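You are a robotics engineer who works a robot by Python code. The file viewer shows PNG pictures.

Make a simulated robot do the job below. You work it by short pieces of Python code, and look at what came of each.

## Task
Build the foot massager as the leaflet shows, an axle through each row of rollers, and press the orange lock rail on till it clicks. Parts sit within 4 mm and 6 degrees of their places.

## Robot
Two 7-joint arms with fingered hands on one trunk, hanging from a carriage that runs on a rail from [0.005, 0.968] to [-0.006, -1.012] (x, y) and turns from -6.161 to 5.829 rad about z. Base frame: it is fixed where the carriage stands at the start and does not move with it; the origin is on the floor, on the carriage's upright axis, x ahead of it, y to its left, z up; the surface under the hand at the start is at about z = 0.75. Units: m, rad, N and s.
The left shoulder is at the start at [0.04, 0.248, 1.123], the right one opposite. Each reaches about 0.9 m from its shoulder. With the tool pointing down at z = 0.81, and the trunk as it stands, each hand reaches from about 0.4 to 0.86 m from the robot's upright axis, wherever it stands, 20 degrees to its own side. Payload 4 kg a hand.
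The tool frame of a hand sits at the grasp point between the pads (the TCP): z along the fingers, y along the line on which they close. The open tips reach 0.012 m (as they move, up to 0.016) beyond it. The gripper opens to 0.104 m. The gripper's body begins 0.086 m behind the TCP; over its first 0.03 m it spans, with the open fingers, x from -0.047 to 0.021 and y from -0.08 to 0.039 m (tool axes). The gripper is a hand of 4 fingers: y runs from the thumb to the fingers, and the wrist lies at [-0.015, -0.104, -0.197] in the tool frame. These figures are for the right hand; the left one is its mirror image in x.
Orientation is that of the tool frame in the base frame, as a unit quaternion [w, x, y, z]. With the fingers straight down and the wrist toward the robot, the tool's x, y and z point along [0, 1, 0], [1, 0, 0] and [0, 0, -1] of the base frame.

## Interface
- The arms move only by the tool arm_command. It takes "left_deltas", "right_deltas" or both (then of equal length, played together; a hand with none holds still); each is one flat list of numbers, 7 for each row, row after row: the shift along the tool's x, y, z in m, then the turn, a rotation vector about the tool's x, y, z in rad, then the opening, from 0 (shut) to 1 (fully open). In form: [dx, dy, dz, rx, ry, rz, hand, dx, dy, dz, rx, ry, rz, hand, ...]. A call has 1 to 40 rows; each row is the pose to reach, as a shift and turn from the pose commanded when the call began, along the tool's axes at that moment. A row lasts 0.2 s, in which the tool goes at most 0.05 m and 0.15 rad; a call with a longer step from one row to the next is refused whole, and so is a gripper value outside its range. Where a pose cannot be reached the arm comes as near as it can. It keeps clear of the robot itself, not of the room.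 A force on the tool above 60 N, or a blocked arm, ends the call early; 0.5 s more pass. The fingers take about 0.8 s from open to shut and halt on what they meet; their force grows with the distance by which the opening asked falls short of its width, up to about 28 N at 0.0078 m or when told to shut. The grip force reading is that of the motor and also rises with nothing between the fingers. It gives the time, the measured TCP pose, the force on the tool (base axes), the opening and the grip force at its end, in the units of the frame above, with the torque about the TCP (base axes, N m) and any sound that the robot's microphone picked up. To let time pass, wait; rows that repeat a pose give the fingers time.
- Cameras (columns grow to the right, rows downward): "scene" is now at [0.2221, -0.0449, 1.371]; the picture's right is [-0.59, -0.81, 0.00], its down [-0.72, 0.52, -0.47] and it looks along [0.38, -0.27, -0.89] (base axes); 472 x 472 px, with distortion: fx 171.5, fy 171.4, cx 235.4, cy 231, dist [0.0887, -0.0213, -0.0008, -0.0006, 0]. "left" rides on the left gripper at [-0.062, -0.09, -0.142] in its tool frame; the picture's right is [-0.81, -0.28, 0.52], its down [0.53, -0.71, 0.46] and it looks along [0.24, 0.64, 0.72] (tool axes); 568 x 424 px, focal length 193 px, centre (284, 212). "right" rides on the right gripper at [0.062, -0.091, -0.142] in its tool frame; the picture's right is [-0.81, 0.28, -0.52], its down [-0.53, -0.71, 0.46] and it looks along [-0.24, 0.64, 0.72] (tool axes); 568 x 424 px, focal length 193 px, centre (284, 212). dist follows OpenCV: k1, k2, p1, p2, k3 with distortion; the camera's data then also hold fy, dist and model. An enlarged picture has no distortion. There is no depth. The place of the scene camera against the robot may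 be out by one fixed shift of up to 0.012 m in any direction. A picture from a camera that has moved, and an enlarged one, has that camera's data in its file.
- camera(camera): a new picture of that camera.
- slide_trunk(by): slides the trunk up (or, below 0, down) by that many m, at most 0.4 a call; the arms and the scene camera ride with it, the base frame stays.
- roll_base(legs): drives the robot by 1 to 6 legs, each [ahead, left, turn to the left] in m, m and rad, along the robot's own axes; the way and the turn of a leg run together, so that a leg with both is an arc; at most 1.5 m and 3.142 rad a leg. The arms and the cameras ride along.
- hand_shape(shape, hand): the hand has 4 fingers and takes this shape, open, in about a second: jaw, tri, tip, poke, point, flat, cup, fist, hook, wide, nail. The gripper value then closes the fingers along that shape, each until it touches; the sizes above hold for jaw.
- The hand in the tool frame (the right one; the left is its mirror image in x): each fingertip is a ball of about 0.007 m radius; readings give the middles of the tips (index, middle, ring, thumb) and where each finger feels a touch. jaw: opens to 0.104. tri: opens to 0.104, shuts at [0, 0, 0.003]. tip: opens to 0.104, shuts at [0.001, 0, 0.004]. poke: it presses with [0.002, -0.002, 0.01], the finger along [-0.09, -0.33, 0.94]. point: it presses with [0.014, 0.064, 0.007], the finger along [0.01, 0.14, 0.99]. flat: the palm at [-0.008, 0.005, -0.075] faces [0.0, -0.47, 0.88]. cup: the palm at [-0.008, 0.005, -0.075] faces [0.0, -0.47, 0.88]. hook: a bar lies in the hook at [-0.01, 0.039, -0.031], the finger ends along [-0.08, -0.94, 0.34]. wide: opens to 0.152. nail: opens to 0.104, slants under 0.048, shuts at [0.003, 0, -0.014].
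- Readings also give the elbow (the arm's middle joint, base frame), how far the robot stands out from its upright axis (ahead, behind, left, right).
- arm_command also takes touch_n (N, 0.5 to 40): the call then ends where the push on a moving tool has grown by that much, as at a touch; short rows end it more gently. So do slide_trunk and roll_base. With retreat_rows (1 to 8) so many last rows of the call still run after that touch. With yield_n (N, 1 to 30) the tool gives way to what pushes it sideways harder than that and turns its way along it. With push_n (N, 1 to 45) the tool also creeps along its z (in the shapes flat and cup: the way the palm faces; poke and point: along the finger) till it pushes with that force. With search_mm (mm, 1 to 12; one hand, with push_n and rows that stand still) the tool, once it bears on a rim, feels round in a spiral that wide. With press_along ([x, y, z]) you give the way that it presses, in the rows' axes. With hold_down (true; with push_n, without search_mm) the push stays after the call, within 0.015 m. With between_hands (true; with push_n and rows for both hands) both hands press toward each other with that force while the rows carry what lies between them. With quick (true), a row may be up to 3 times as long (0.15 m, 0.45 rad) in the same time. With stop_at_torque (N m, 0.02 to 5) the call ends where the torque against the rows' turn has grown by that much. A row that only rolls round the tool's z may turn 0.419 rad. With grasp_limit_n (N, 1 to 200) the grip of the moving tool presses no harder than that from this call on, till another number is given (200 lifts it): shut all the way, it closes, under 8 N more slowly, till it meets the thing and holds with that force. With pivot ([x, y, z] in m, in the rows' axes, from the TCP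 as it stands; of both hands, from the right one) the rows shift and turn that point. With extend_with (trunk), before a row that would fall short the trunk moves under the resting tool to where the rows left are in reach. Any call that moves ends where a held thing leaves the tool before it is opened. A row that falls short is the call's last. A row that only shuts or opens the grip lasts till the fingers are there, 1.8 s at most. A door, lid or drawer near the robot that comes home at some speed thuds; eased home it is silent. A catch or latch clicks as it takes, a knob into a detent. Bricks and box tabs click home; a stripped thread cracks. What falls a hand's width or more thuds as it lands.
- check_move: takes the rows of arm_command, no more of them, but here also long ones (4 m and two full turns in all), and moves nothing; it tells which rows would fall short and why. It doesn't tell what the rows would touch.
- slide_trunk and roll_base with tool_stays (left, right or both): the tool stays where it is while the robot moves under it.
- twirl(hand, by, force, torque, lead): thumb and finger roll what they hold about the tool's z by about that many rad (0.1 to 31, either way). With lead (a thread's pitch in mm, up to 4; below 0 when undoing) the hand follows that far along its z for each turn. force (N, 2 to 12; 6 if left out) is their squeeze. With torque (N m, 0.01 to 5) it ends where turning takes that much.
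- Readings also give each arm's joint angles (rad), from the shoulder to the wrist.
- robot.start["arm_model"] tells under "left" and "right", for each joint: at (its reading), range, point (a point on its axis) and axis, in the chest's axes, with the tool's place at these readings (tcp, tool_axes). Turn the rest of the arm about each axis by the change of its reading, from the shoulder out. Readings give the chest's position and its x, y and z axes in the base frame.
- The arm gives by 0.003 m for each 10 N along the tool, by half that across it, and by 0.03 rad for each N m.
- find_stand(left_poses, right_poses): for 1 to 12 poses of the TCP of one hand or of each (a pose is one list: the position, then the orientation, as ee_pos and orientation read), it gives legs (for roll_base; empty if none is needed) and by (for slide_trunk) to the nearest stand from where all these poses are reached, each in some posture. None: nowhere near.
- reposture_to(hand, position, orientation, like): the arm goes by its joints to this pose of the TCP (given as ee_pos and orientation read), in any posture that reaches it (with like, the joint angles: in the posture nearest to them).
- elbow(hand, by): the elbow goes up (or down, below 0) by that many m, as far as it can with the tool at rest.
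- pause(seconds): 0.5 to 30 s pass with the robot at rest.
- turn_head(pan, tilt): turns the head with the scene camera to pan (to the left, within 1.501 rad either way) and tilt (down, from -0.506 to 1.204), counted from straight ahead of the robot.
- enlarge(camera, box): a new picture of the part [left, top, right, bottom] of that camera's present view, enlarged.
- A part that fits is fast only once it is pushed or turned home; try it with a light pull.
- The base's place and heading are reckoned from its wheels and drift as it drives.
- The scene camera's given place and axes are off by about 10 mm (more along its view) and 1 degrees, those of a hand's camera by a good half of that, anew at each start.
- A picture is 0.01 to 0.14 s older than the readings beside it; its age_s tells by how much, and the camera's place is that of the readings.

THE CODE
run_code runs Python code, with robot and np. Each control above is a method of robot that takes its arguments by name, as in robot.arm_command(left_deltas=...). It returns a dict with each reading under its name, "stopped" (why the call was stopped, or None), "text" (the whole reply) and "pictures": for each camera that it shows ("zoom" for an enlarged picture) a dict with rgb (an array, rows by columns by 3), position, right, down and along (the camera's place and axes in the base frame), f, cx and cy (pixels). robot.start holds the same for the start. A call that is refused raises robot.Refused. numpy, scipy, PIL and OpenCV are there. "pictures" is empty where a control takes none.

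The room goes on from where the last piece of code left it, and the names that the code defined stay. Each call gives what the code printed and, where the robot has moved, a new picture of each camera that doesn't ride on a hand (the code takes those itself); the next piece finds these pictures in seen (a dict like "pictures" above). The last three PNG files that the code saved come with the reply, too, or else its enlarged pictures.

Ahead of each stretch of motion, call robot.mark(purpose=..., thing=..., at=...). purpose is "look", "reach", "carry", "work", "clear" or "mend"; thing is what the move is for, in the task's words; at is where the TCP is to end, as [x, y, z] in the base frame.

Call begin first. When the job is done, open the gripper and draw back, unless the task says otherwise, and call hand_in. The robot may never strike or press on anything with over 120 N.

Request:
begin()

```text
The code runs in /workdir/runs/start0.
clock: 0.0
left_ee_pos: [0.4859, 0.0783, 1.078]
left_orientation: [0.0, 0.707, 0.707, 0.0]
left_wrist_force: [0.1, -0.7, -0.4]
left_torque: [-0.03, 0.01, 0.03]
left_width: 0.1036
left_finger_force: 0.0
left_shape: jaw
left_fingertips: [[-0.0061, 0.0581, 0.0039], [0.0117, 0.0592, 0.0044], [0.028, 0.0596, -0.0002], [0.0005, -0.0596, 0.0023]]
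left_joint angles: [1.34, 0.485, -0.885, 2.047, 0.925, -2.011, 1.14]
left_elbow: [0.3322, 0.378, 1.0742]
right_ee_pos: [0.4328, -0.3656, 1.0124]
right_orientation: [0.0, 0.708, 0.707, -0.001]
right_wrist_force: [-0.3, 0.4, 0.6]
right_torque: [-0.01, -0.02, 0.01]
right_width: 0.1036
right_finger_force: 0.0
right_shape: jaw
right_fingertips: [[0.0055, 0.058, 0.0037], [-0.012, 0.0594, 0.0043], [-0.0282, 0.0591, 0.0002], [-0.0001, -0.0589, 0.0021]]
right_joint angles: [0.387, 1.988, -0.258, 2.314, 1.532, -0.911, 0.756]
right_elbow: [0.0195, -0.5489, 1.2473]
trunk travel left (down, up): [-0.325, 0.438]
robot x, y, heading: [-0.0023, 0.0, 0.0]
stands out: [0.562, 0.094, 0.456, 0.63]
chest position: [-0.0002, -0.0003, 1.122]
chest axes: [[1.0, 0.0, 0.0], [0.0, 1.0, 0.0], [0.0, 0.0, 1.0]]
head pan, tilt: [-0.627, 1.086]
at 0 s; pictures: scene
```

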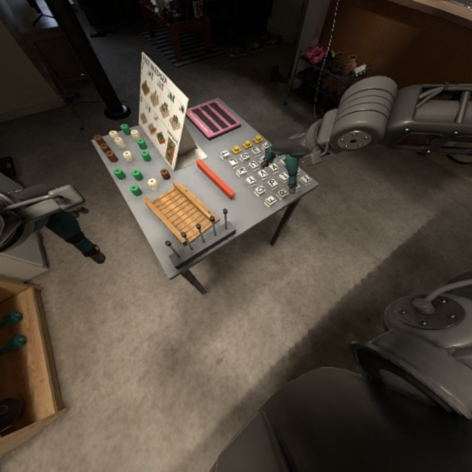

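```python
from PIL import Image
import json
print(robot.start.keys())
print({k:(v if k!='rgb' else None) for k,v in robot.start['pictures']['scene'].items()})
def save(p,name,s=1):
    im=Image.fromarray(p['rgb'])
    if s!=1: im=im.resize((int(im.width*s),int(im.height*s)),Image.LANCZOS)
    im.save(name)
z1=robot.enlarge(camera='scene',box=[80,40,330,290])
p=z1['pictures']['zoom']; print(p['rgb'].shape,{k:v for k,v in p.items() if k!='rgb'}); save(p,'a.png',2)
z2=robot.enlarge(camera='scene',box=[110,45,240,175])
save(z2['pictures']['zoom'],'b.png',2)
z3=robot.enlarge(camera='scene',box=[135,170,245,280])
save(z3['pictures']['zoom'],'c.png',2)
print(z3['text'])
print(robot.start['arm_model'])
```

```text
dict_keys(['stopped', 'text', 'clock', 'left_ee_pos', 'left_orientation', 'left_wrist_force', 'left_torque', 'left_width', 'left_finger_force', 'left_shape', 'left_fingertips', 'left_joint angles', 'left_elbow', 'right_ee_pos', 'right_orientation', 'right_wrist_force', 'right_torque', 'right_width', 'right_finger_force', 'right_shape', 'right_fingertips', 'right_joint angles', 'right_elbow', 'trunk travel left (down, up)', 'robot x, y, heading', 'stands out', 'chest position', 'chest axes', 'head pan, tilt', 'pictures', 'arm_model'])
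{'position': array([ 0.2221, -0.0449,  1.371 ]), 'right': array([-0.5859, -0.8104,  0.    ]), 'down': array([-0.7172,  0.5185, -0.4657]), 'along': array([ 0.3774, -0.2728, -0.885 ]), 'f': 171.5, 'cx': 235.4, 'cy': 231.0, 'fy': 171.4, 'dist': array([ 0.0887, -0.0213, -0.0008, -0.0006,  0.    ]), 'model': 'radial', 'age_s': 0.08, 'rgb': None}
(472, 472, 3) {'position': array([ 0.2221, -0.0449,  1.371 ]), 'right': array([-0.5859, -0.8104,  0.    ]), 'down': array([-0.7172,  0.5185, -0.4657]), 'along': array([ 0.3774, -0.2728, -0.885 ]), 'f': 339.6, 'cx': 290.1, 'cy': 354.2, 'age_s': 0.08}
4.33 times; it has an f, cx and cy of its own
{'left': {'at': [1.34094, 0.48538, -0.88488, 2.0464, 0.92485, -2.0101, 1.13935], 'range': [[-1.15192, 2.96706], [-0.40143, 2.56563], [-2.56563, 2.56563], [0.03491, 2.51327], [-2.86234, 2.86234], [-2.00713, 2.00713], [-3.00197, 3.00197]], 'point': [[0.04, 0.1765, 0.0], [0.04, 0.2483, 0.0], [0.1238, 0.2937, -0.0196], [0.3347, 0.3786, -0.0489], [0.3705, 0.2892, 0.0169], [0.3816, 0.0927, 0.1525], [0.4146, 0.0927, 0.1086]], 'axis': [[0.0, -1.0, 0.0], [0.2279, 0.0, 0.9737], [-0.8612, -0.4665, 0.2016], [0.1113, -0.5602, -0.8208], [-0.0464, 0.8221, -0.5674], [-0.7257, -0.4181, -0.5464], [-0.6016, 0.0001, 0.7988]], 'slides': [False, False, False, False, False, False, False], 'tcp': [0.4859, 0.0777, -0.0448], 'tool_axes': [[0.0001, 1.0, 0.0], [1.0, -0.0001, -0.0003], [-0.0003, 0.0, -1.0]]}, 'right': {'at': [0.38816, 1.98758, -0.25901, 2.31343, 1.53188, -0.91071, 0.7552], 'range': [[-1.15192, 2.96706], [-0.40143, 2.56563], [-2.56563, 2.56563], [0.03491, 2.51327], [-2.86234, 2.86234], [-2.00713, 2.00713], [-3.00197, 3.00197]], 'point': [[0.04, -0.1765, 0.0], [0.04, -0.2483, 0.0], [0.0251, -0.3373, 0.0365], [0.0205, -0.5482, 0.1262], [0.1307, -0.5101, 0.1216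], [0.3286, -0.3805, 0.0873], [0.3617, -0.3805, 0.0433]], 'axis': [[0.0, -1.0, 0.0], [-0.9256, 0.0, -0.3784], [-0.1532, -0.9144, 0.3746], [-0.0974, 0.3912, 0.9151], [0.828, 0.542, -0.1436], [0.548, -0.7279, 0.4121], [0.6016, 0.0007, -0.7988]], 'slides': [False, False, False, False, False, False, False], 'tcp': [0.433, -0.3654, -0.11], 'tool_axes': [[-0.0006, 1.0, 0.0004], [1.0, 0.0006, -0.0003], [-0.0003, 0.0004, -1.0]]}}
at 0 s; pictures: a.png, b.png, c.png
```

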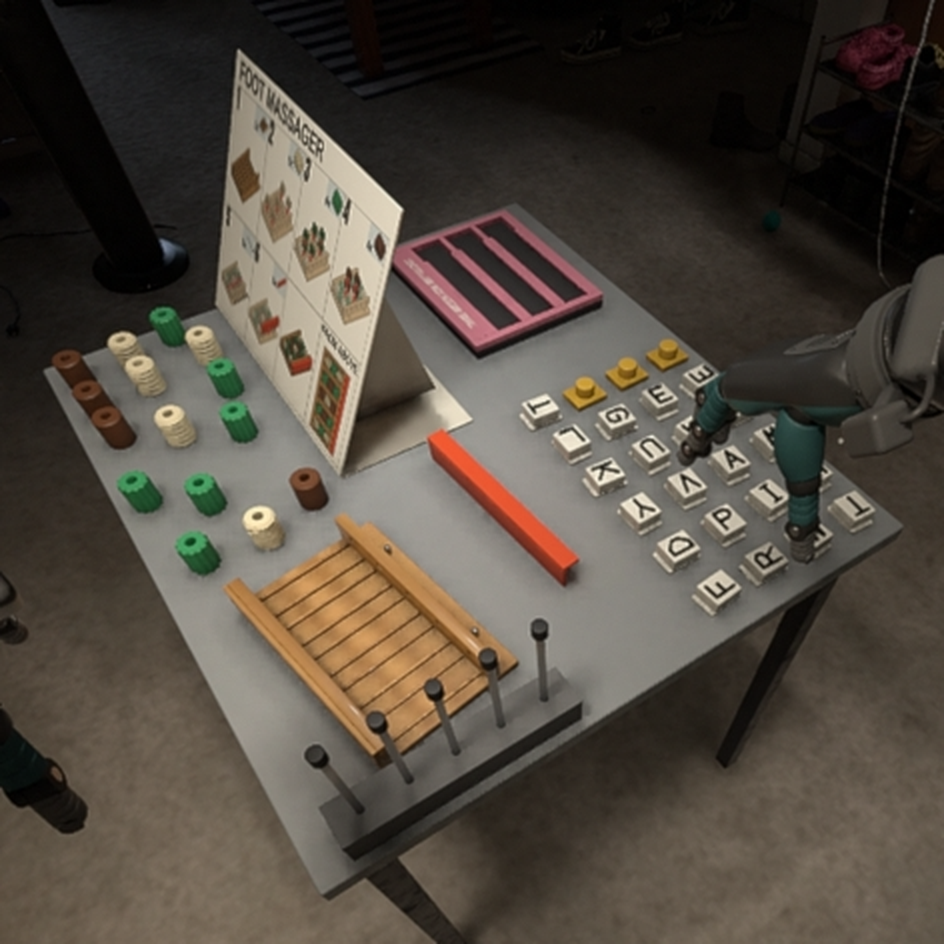

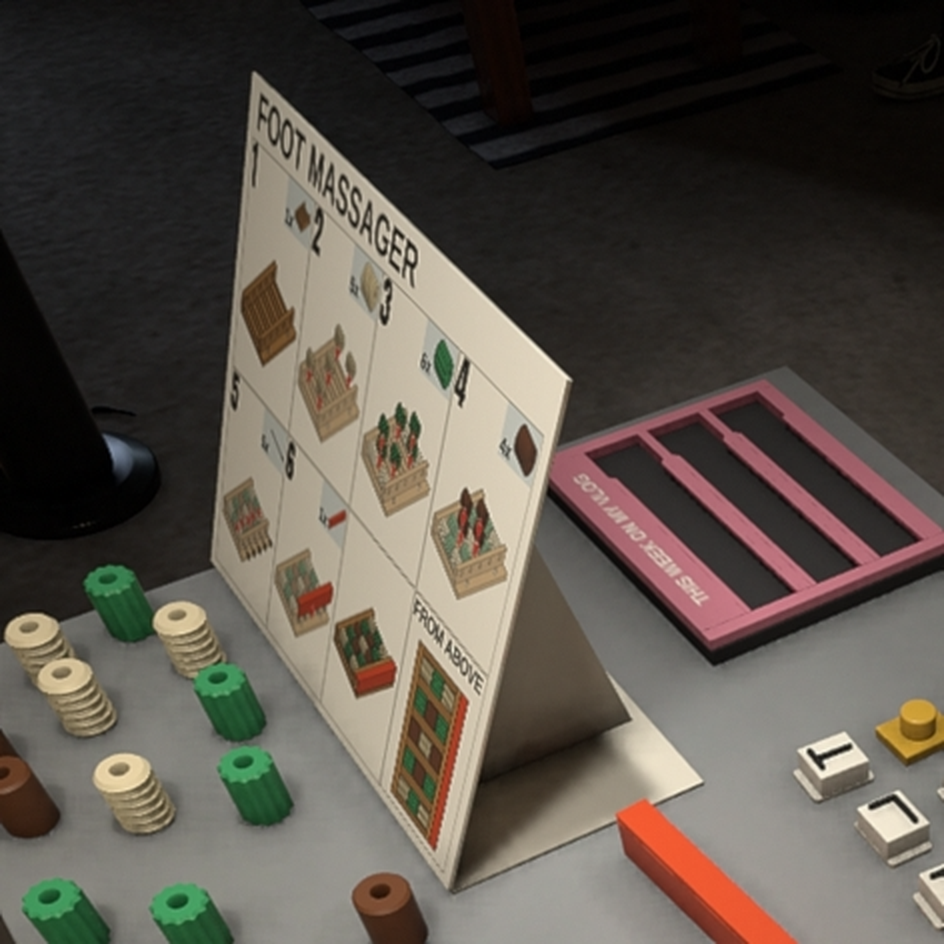

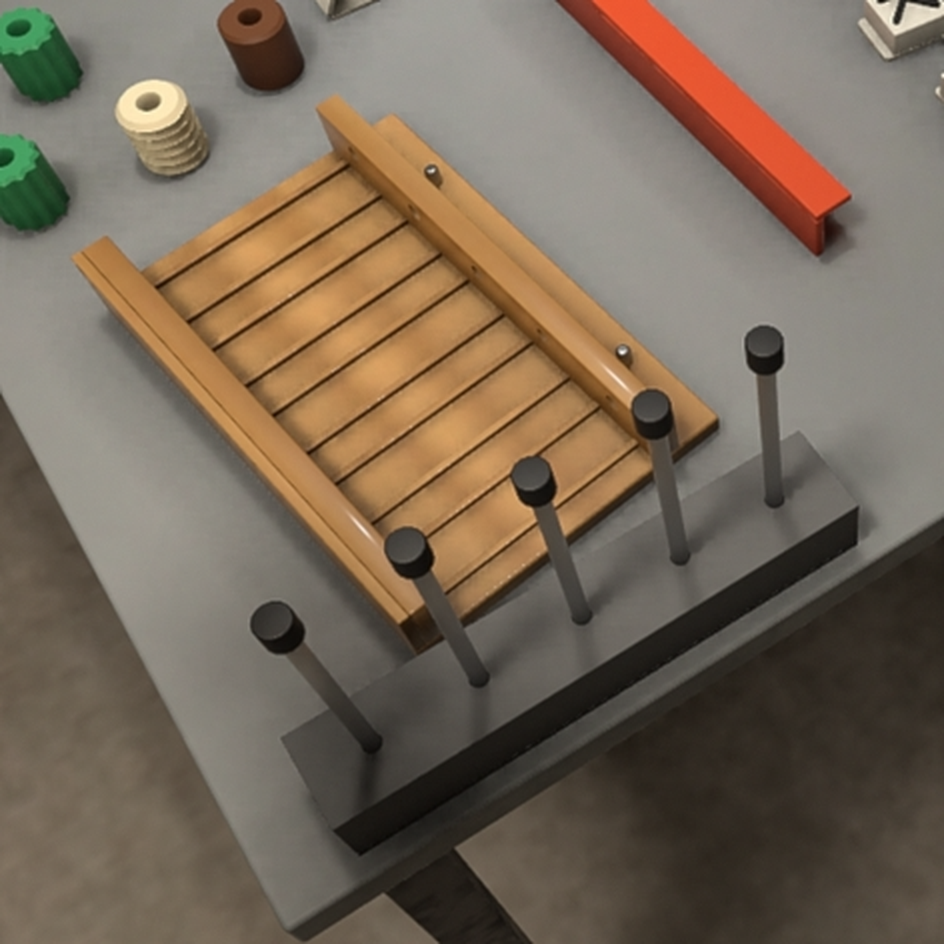

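```python
import cv2
pl=robot.camera(camera='left')['pictures']['left']; pr=robot.camera(camera='right')['pictures']['right']
save(pl,'a.png',2); save(pr,'b.png',2)
def meta(p): return {k:v for k,v in p.items() if k!='rgb'}
print(meta(pl)); print(meta(pr))
def ray(p,u,v):
    if 'dist' in p and p['dist'] is not None and np.any(p['dist']):
        K=np.array([[p['f'],0,p['cx']],[0,p.get('fy',p['f']),p['cy']],[0,0,1.]])
        x,y=cv2.undistortPoints(np.array([[[u,v]]],float),K,np.array(p['dist'],float))[0,0]
    else:
        x=(u-p['cx'])/p['f']; y=(v-p['cy'])/p.get('fy',p['f'])
    d=np.array(p['right'])*x+np.array(p['down'])*y+np.array(p['along'])
    return np.array(p['position']),d/np.linalg.norm(d)
def onz(p,u,v,z,s=1):
    o,d=ray(p,(u+0.5)/s-0.5,(v+0.5)/s-0.5); return o+d*(z-o[2])/d[2]
def proj(p,X,s=1):
    X=np.atleast_2d(X)-p['position']
    c=np.stack([X@p['right'],X@p['down'],X@p['along']],1)
    x=c[:,0]/c[:,2]; y=c[:,1]/c[:,2]
    if 'dist' in p and p['dist'] is not None and np.any(p['dist']):
        k1,k2,p1,p2,k3=p['dist']; r2=x*x+y*y; f=1+k1*r2+k2*r2**2+k3*r2**3
        x,y=x*f+2*p1*x*y+p2*(r2+2*x*x), y*f+p1*(r2+2*y*y)+2*p2*x*y
    uv=np.stack([p['f']*x+p['cx'],p.get('fy',p['f'])*y+p['cy']],1)
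    return (uv+0.5)*s-0.5
P1=z1['pictures']['zoom'];P2=z2['pictures']['zoom'];P3=z3['pictures']['zoom']
np.set_printoptions(precision=4,suppress=True)
for n,(u,v) in dict(t1=(325,893),t2=(902,525),t3=(518,203),t4=(45,371),leaf1=(216,303),leaf2=(343,474),leaf3=(471,420),rail1=(432,458),rail2=(565,585)).items(): print(n,onz(P1,u,v,0.75,2))
for n,(u,v) in dict(f1=(719,428),f2=(418,652),f3=(392,122),st1=(360,853),st2=(858,545)).items(): print(n,onz(P3,u,v,0.75,2))
```

```text
{'position': array([0.3951, 0.0148, 1.2216]), 'right': array([-0.2744, -0.8108, -0.5171]), 'down': array([-0.7131,  0.5323, -0.4562]), 'along': array([ 0.6452,  0.2436, -0.7242]), 'f': 193.0, 'cx': 284.0, 'cy': 212.0, 'age_s': 0.094}
{'position': array([ 0.3428, -0.303 ,  1.1563]), 'right': array([ 0.2757, -0.8106,  0.5166]), 'down': array([-0.7127, -0.533 , -0.4561]), 'along': array([ 0.6451, -0.2425, -0.7247]), 'f': 193.0, 'cx': 284.0, 'cy': 212.0, 'age_s': 0.076}
t1 [0.4699 0.0612 0.75  ]
t2 [ 0.463  -0.6967  0.75  ]
t3 [ 1.3365 -0.7191  0.75  ]
t4 [1.3592 0.0582 0.75  ]
leaf1 [ 1.3691 -0.1959  0.75  ]
leaf2 [ 0.9345 -0.1894  0.75  ]
leaf3 [ 0.9246 -0.3726  0.75  ]
rail1 [ 0.8933 -0.2948  0.75  ]
rail2 [ 0.6271 -0.3155  0.75  ]
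f1 [ 0.568  -0.2135  0.75  ]
f2 [ 0.5488 -0.038   0.75  ]
f3 [ 0.8381 -0.1763  0.75  ]
st1 [0.4814 0.0255 0.75  ]
st2 [ 0.4762 -0.231   0.75  ]
at 0 s; pictures: a.png, b.png
```

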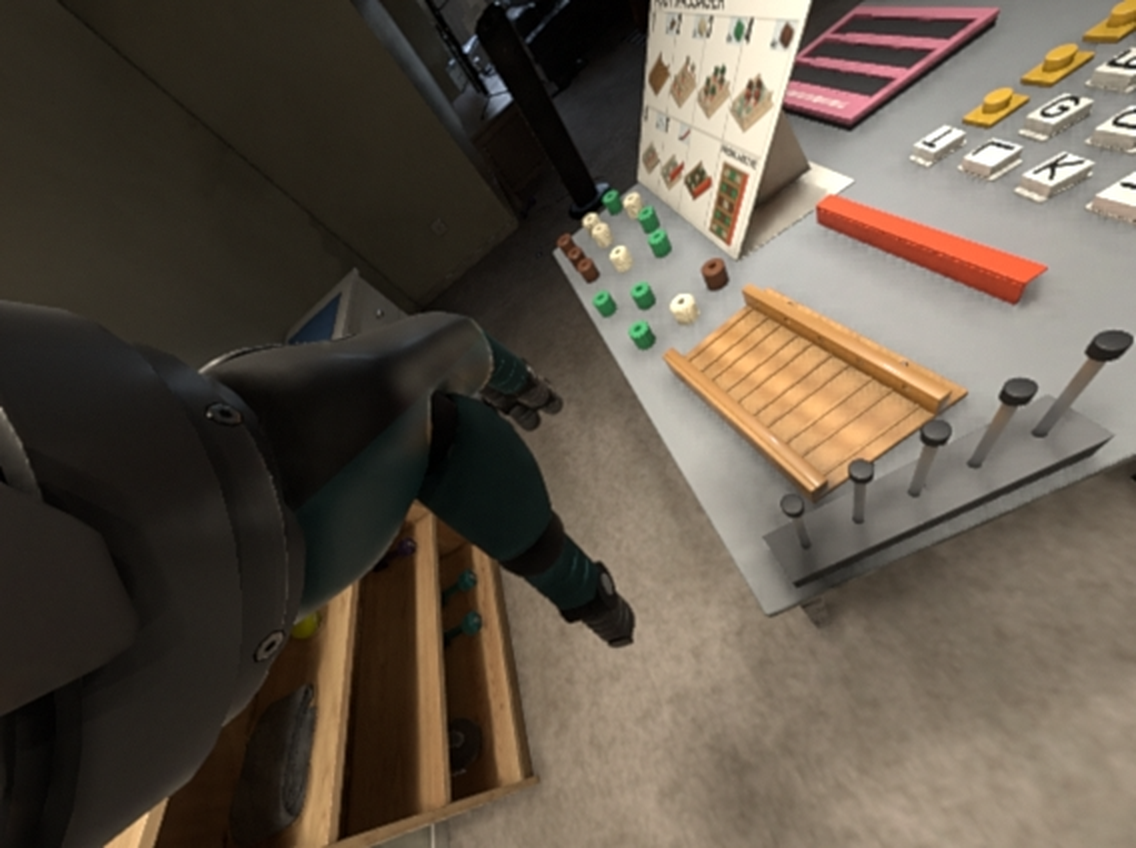

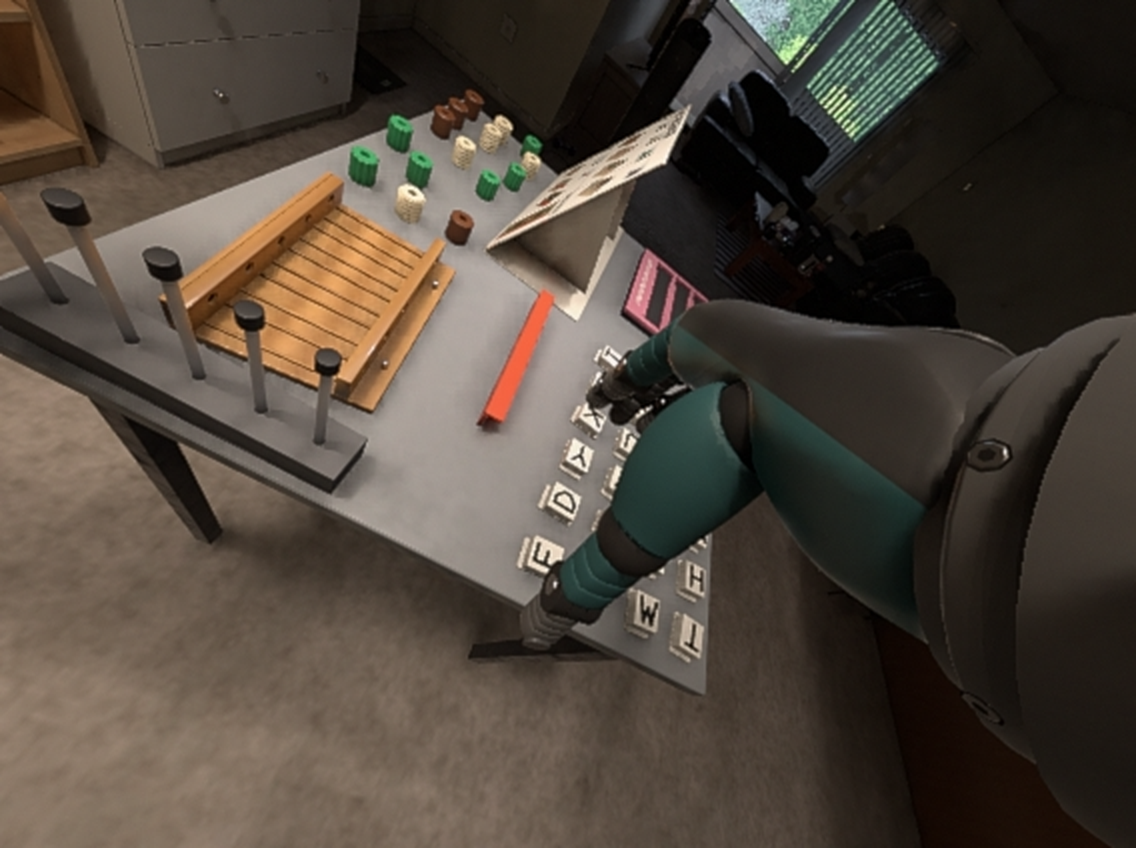

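```python
def tri(obs):
    A=np.zeros((3,3));b=np.zeros(3);rs=[]
    for p,u,v,s in obs:
        o,d=ray(p,(u+0.5)/s-0.5,(v+0.5)/s-0.5); M=np.eye(3)-np.outer(d,d);A+=M;b+=M@o;rs.append((o,M))
    X=np.linalg.solve(A,b); return X,np.array([np.linalg.norm(M@(X-o)) for o,M in rs])
print('t1',tri([(P1,325,893,2),(pl,769,613,2)]))
print('t2',tri([(P1,902,525,2),(pr,704,693,2)]))
print('t4',tri([(P1,45,371,2),(pl,553,251,2)]))
print('leaf2',tri([(P1,343,474,2),(pl,738,258,2),(pr,487,248,2)]))
print('leaf3',tri([(P1,471,420,2),(pl,853,180,2),(pr,577,319,2)]))
print('f1',tri([(P3,719,420,2),(pl,967,393,2),(pr,372,408,2)]))
print('ax5',tri([(P3,765,343,2),(pl,1111,341,2),(pr,328,357,2)]))
print('ax2',tri([(P3,408,546,2),(pl,861,469,2),(pr,63,198,2)]))
zl=robot.enlarge(camera='left',box=[305,0,415,135])['pictures']['zoom']; save(zl,'a.png',2);print(zl['rgb'].shape)
zr=robot.enlarge(camera='right',box=[70,75,240,215])['pictures']['zoom']; save(zr,'b.png',2)
zl2=robot.enlarge(camera='left',box=[325,90,535,260])['pictures']['zoom']; save(zl2,'c.png',2)
```

```text
t1 (array([0.4452, 0.0462, 0.8154]), array([0.0041, 0.0041]))
t2 (array([ 0.4343, -0.6276,  0.8305]), array([0.0106, 0.0106]))
t4 (array([1.409 , 0.058 , 0.7135]), array([0.0096, 0.0096]))
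leaf2 (array([ 0.9121, -0.192 ,  0.7631]), array([0.008 , 0.0083, 0.0041]))
leaf3 (array([ 0.9095, -0.3754,  0.7593]), array([0.009 , 0.0065, 0.0051]))
f1 (array([ 0.5585, -0.2202,  0.7644]), array([0.0096, 0.007 , 0.0048]))
ax5 (array([ 0.4928, -0.21  ,  0.915 ]), array([0.0083, 0.0056, 0.0039]))
ax2 (array([ 0.4913, -0.0616,  0.9188]), array([0.0076, 0.0056, 0.003 ]))
(424, 568, 3)
at 0 s; pictures: a.png, b.png, c.png
```

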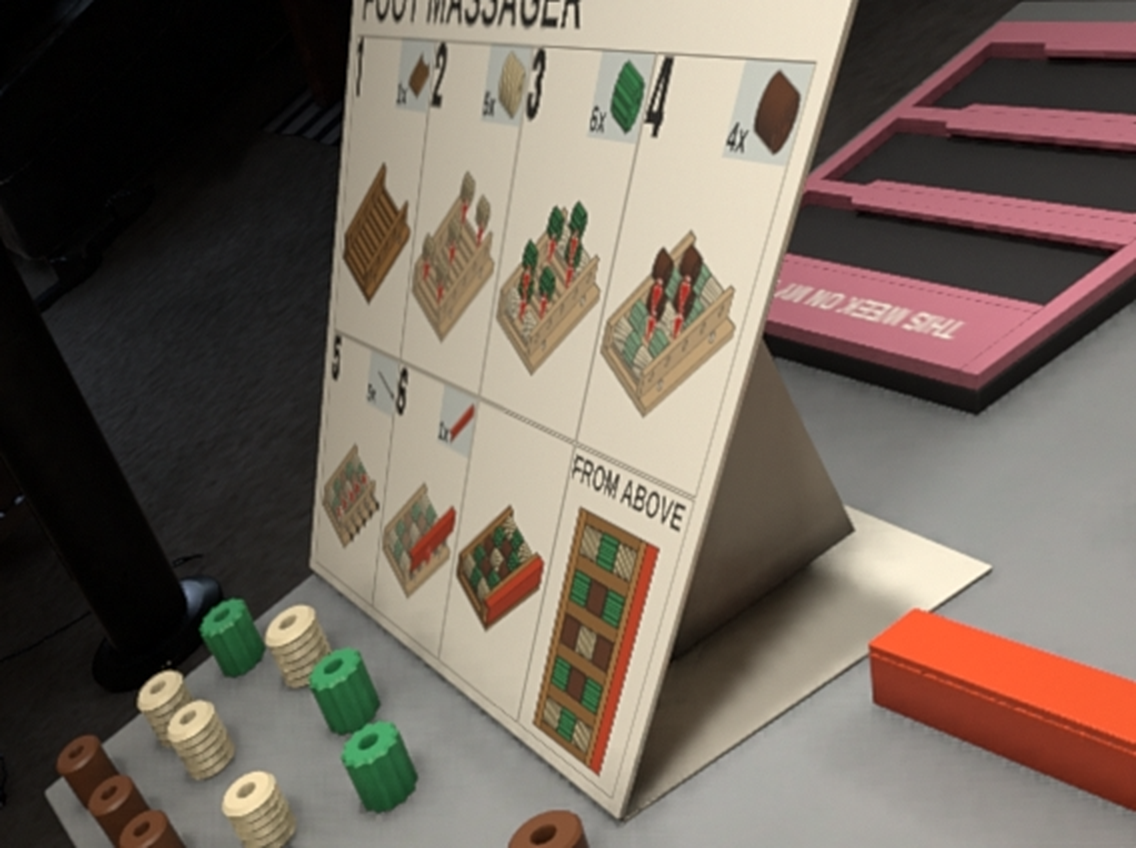

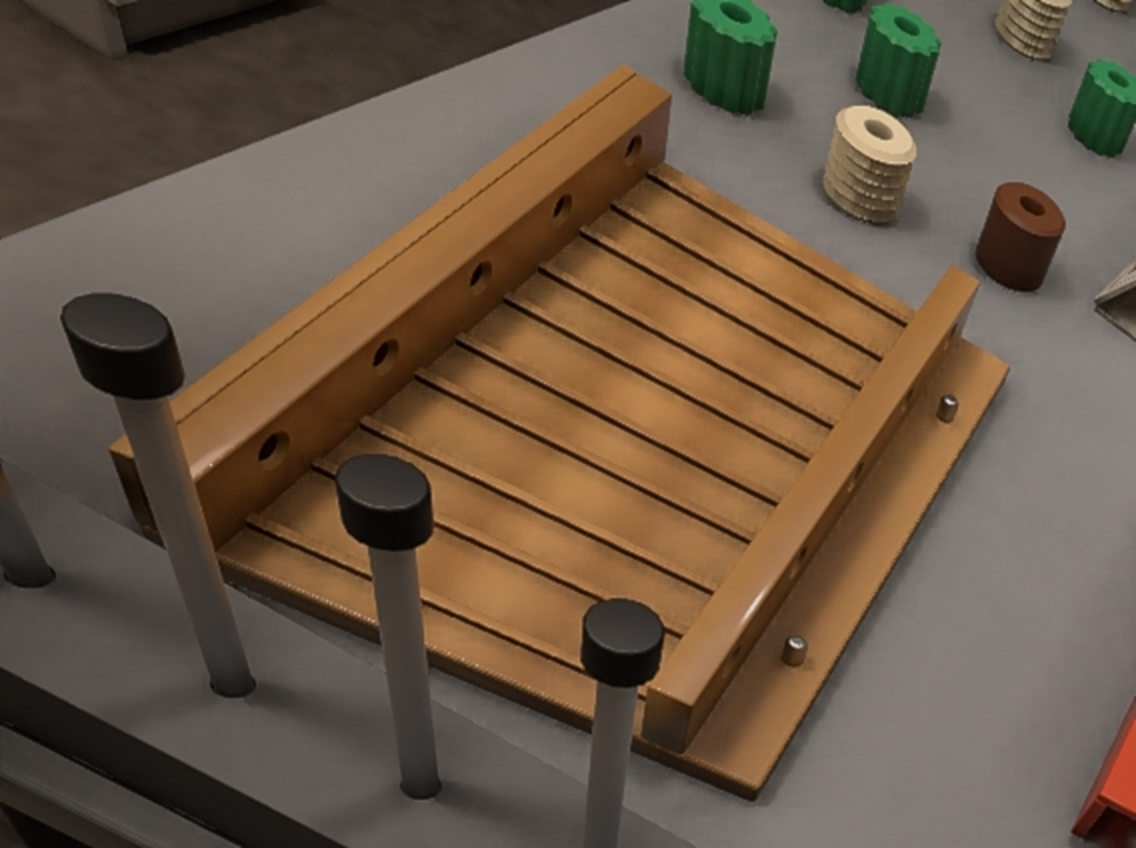

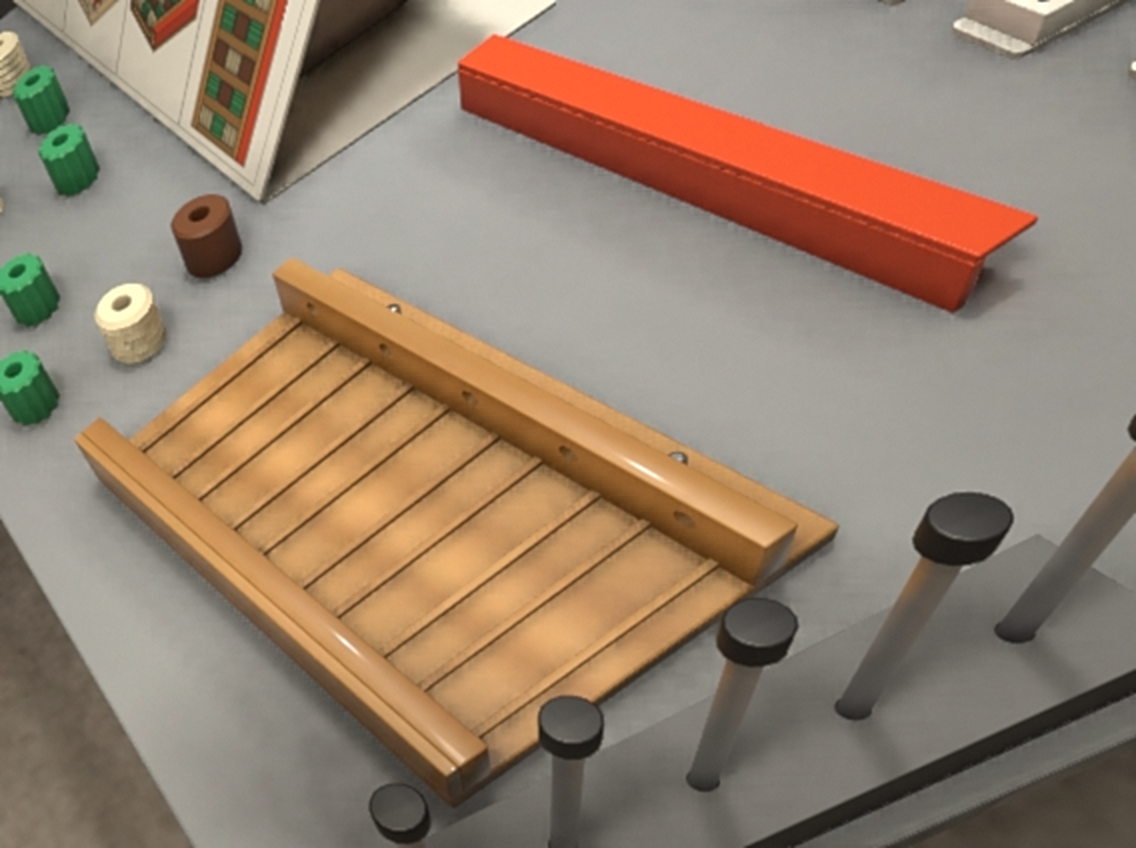

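```python
za=robot.enlarge(camera='scene',box=[88,115,183,210])['pictures']['zoom']; save(za,'a.png',2)
zb=robot.enlarge(camera='left',box=[268,88,372,182])['pictures']['zoom']; save(zb,'b.png',2)
zc=robot.enlarge(camera='right',box=[168,38,282,128])['pictures']['zoom']; save(zc,'c.png',2)
for n,(u,v) in dict(b1=(66,359),b2=(86,390),b3=(106,416),c1=(123,341),c2=(141,365),c3=(169,415),g1=(163,316),c4=(199,335),g2=(221,367),g3=(233,411),g4=(134,481),g5=(201,483),g6=(192,543),c5=(259,518),b4=(305,477)).items(): print(n,onz(P1,u,v,0.79,2))
```

```text
b1 [1.2947 0.0219 0.79  ]
b2 [1.2169 0.0196 0.79  ]
b3 [1.153  0.0145 0.79  ]
c1 [ 1.2879 -0.0518  0.79  ]
c2 [ 1.2243 -0.0545  0.79  ]
c3 [ 1.1086 -0.0499  0.79  ]
g1 [ 1.3099 -0.1151  0.79  ]
c4 [ 1.2401 -0.1399  0.79  ]
g2 [ 1.1587 -0.1383  0.79  ]
g3 [ 1.0687 -0.1177  0.79  ]
g4 [1.0221 0.0238 0.79  ]
g5 [ 0.9729 -0.0387  0.79  ]
g6 [0.891  0.0036 0.79  ]
c5 [ 0.882  -0.0716  0.79  ]
b4 [ 0.9104 -0.1416  0.79  ]
at 0 s; pictures: a.png, b.png, c.png
```

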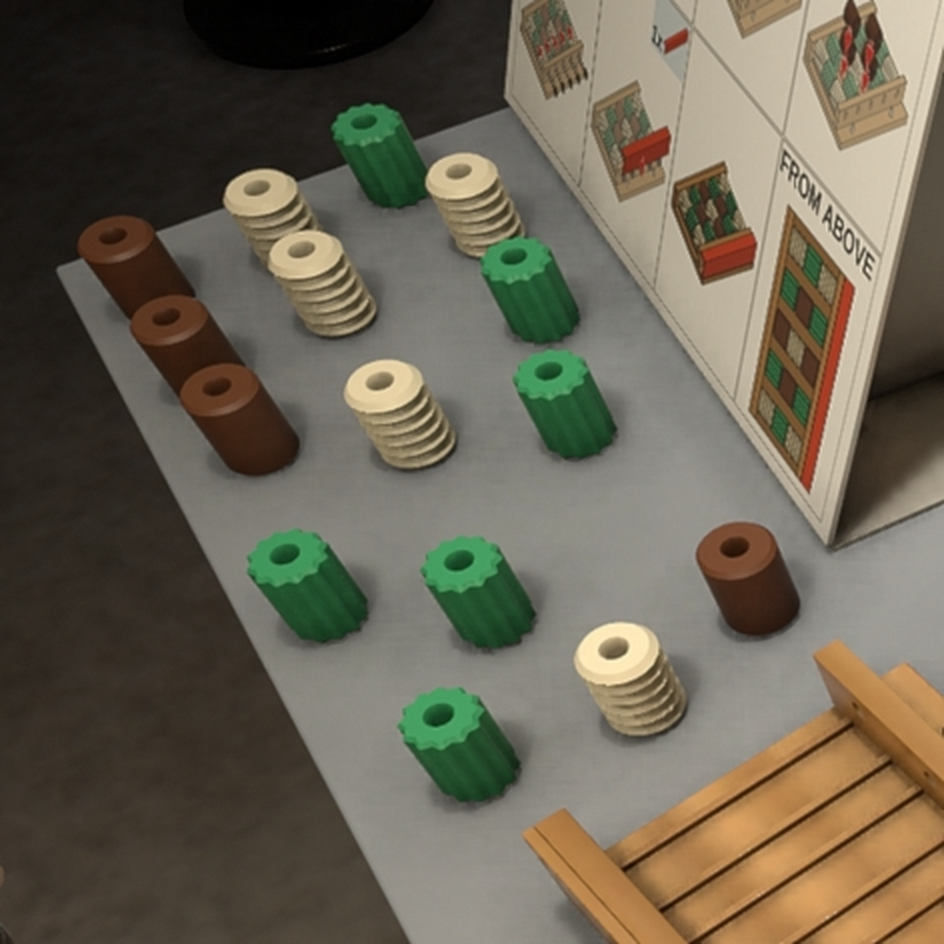

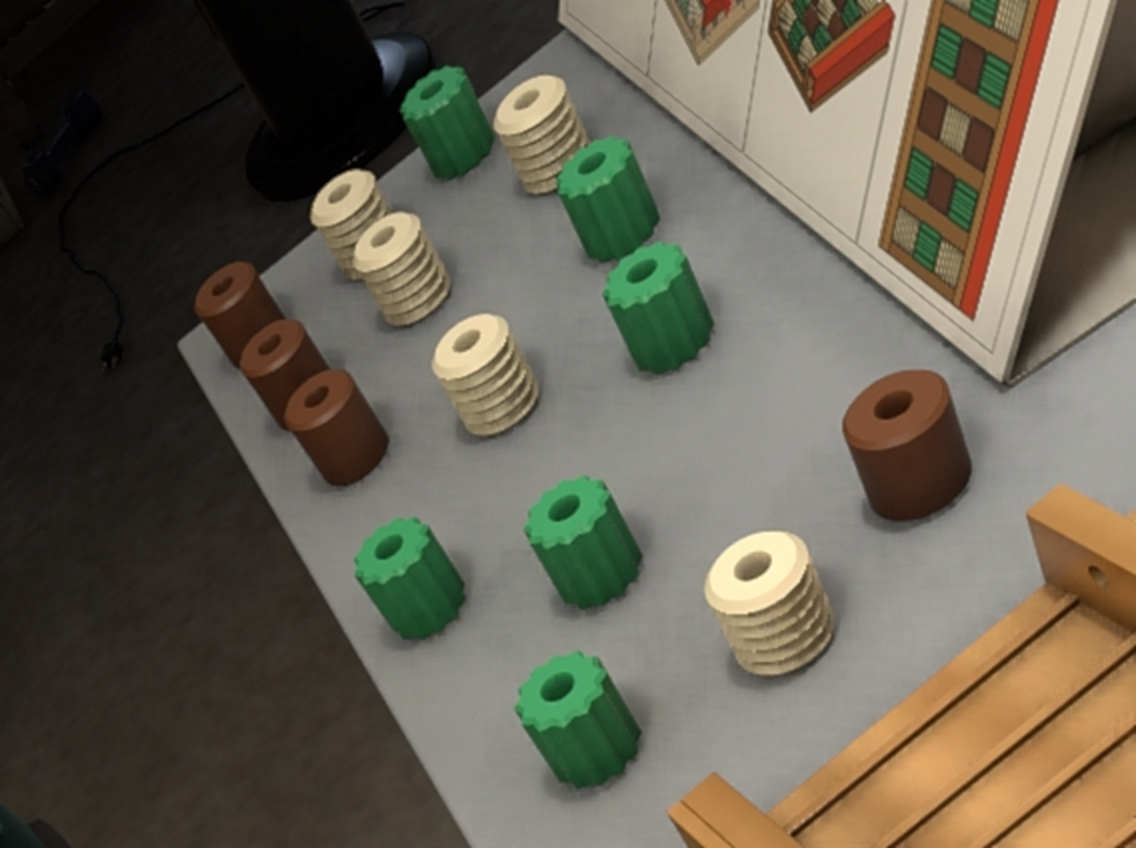

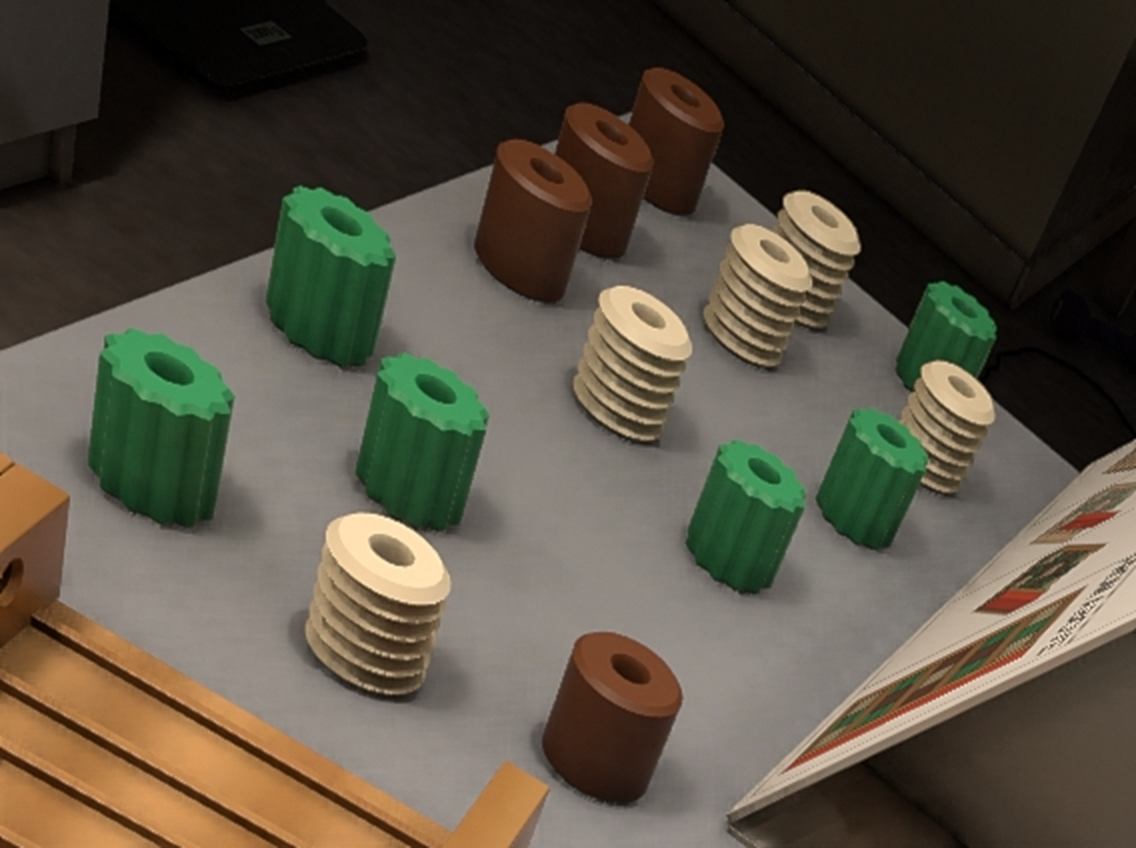

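```python
RO=dict(
b1=[(113,236),(222,285),(684,95)],
b2=[(165,317),(268,345),(611,130)],
b3=[(216,387),(316,398),(546,170)],
c1=[(256,188),(340,193),(824,217)],
c2=[(301,250),(382,236),(775,251)],
c3=[(379,381),(467,341),(647,315)],
g1=[(364,122),(431,91),(964,305)],
c4=[(457,171),(525,99),(961,387)],
g2=[(513,257),(592,162),(891,435)],
g3=[(548,371),(641,270),(764,470)],
g4=[(285,554),(388,546),(341,221)],
g5=[(458,560),(563,508),(434,388)],
g6=[(438,714),(557,686),(168,368)],
c5=[(613,648),(752,566),(390,549)],
b4=[(734,547),(892,405),(629,668)])
for n,o in RO.items():
    print(n,*tri([(za,*o[0],2),(zb,*o[1],2),(zc,*o[2],2)]))
from scipy.spatial.transform import Rotation as Rot
def q_of(R):
    x,y,z,w=Rot.from_matrix(R).as_quat(); return [w,x,y,z]
def R_of(q): return Rot.from_quat([q[1],q[2],q[3],q[0]]).as_matrix()
R0=np.array([[0,1,0],[1,0,0],[0,0,-1.]]).T
def Ry(a): return Rot.from_rotvec([0,a,0]).as_matrix()
def Rz(a): return Rot.from_rotvec([0,0,a]).as_matrix()
def Rx(a): return Rot.from_rotvec([a,0,0]).as_matrix()
for x in [0.9,1.0,1.1,1.15,1.2,1.3]:
  for t in [0,30,60]:
    try:
        r=robot.find_stand(left_poses=[[x,0,0.78]+q_of(Ry(-np.radians(t))@R0)])
        print(x,t,r['text'])
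    except Exception as e: print(x,t,'ERR',e)
```

```text
b1 [1.2733 0.017  0.7914] [0.0104 0.0117 0.0014]
b2 [1.198  0.0145 0.7914] [0.01   0.0115 0.0019]
b3 [1.1348 0.01   0.7909] [0.01   0.0113 0.0019]
c1 [ 1.2722 -0.0544  0.7905] [0.0102 0.0115 0.0018]
c2 [ 1.2127 -0.0566  0.7901] [0.0094 0.0108 0.0021]
c3 [ 1.0942 -0.0547  0.7915] [0.0098 0.0104 0.0018]
g1 [ 1.2947 -0.1184  0.791 ] [0.0092 0.0114 0.0029]
c4 [ 1.2299 -0.1439  0.7896] [0.0091 0.0103 0.0022]
g2 [ 1.146  -0.1417  0.7912] [0.0091 0.0099 0.0026]
g3 [ 1.0569 -0.1232  0.7911] [0.0089 0.0095 0.0025]
g4 [1.0078 0.0195 0.792 ] [0.0097 0.01   0.0014]
g5 [ 0.9607 -0.0421  0.7917] [0.0096 0.0096 0.0018]
g6 [ 0.8787 -0.0024  0.7926] [0.0099 0.0093 0.0017]
c5 [ 0.8723 -0.0776  0.7921] [0.0095 0.0089 0.0024]
b4 [ 0.8992 -0.1462  0.7912] [0.0091 0.0085 0.0028]
0.9 0 legs: [[0.0, 0.0, -1.047]]
by: -0.1
0.9 30 legs: [[0.0, 0.0, -1.047]]
by: 0.0
0.9 60 legs: [[-0.0004, -0.0803, 0.0], [0.0, 0.0, -0.524]]
by: -0.2
1.0 0 legs: None
by: None
1.0 30 legs: [[0.0, 0.0, -1.047]]
by: -0.2
1.0 60 legs: [[0.0, 0.0, -1.047]]
by: -0.3
1.1 0 legs: None
by: None
1.1 30 legs: None
by: None
1.1 60 legs: [[-0.0004, -0.0688, 0.0], [0.0, 0.0, -1.047]]
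by: -0.3
1.15 0 legs: None
by: None
1.15 30 legs: None
by: None
1.15 60 legs: None
by: None
1.2 0 legs: None
by: None
1.2 30 legs: None
by: None
1.2 60 legs: None
by: None
1.3 0 legs: None
by: None
1.3 30 legs: None
by: None
1.3 60 legs: None
by: None
at 0 s; pictures: scene
```

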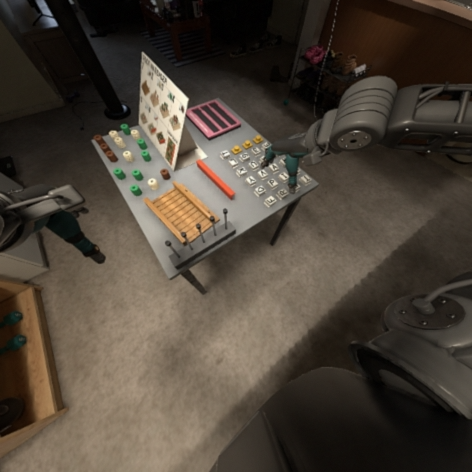

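```python
zd=robot.enlarge(camera='right',box=[225,135,300,225])['pictures']['zoom']; save(zd,'a.png',2)
ze=robot.enlarge(camera='scene',box=[180,140,255,215])['pictures']['zoom']; save(ze,'b.png',2)
zf=robot.enlarge(camera='scene',box=[128,95,208,175])['pictures']['zoom']
# rectify leaflet from left zoom
src=np.float32([[352,-60],[862,-30],[622,820],[311,568]])
im=cv2.resize(zl['rgb'],None,fx=2,fy=2,interpolation=cv2.INTER_CUBIC)
src=np.float32([[354,37],[817,62],[614,795],[316,556]])
H=cv2.getPerspectiveTransform(src,np.float32([[20,20],[1380,20],[1380,980],[20,980]]))
Image.fromarray(cv2.warpPerspective(im,H,(1400,1000),flags=cv2.INTER_CUBIC)).save('c.png')
```

```text
at 0 s; pictures: a.png, b.png, c.png
```

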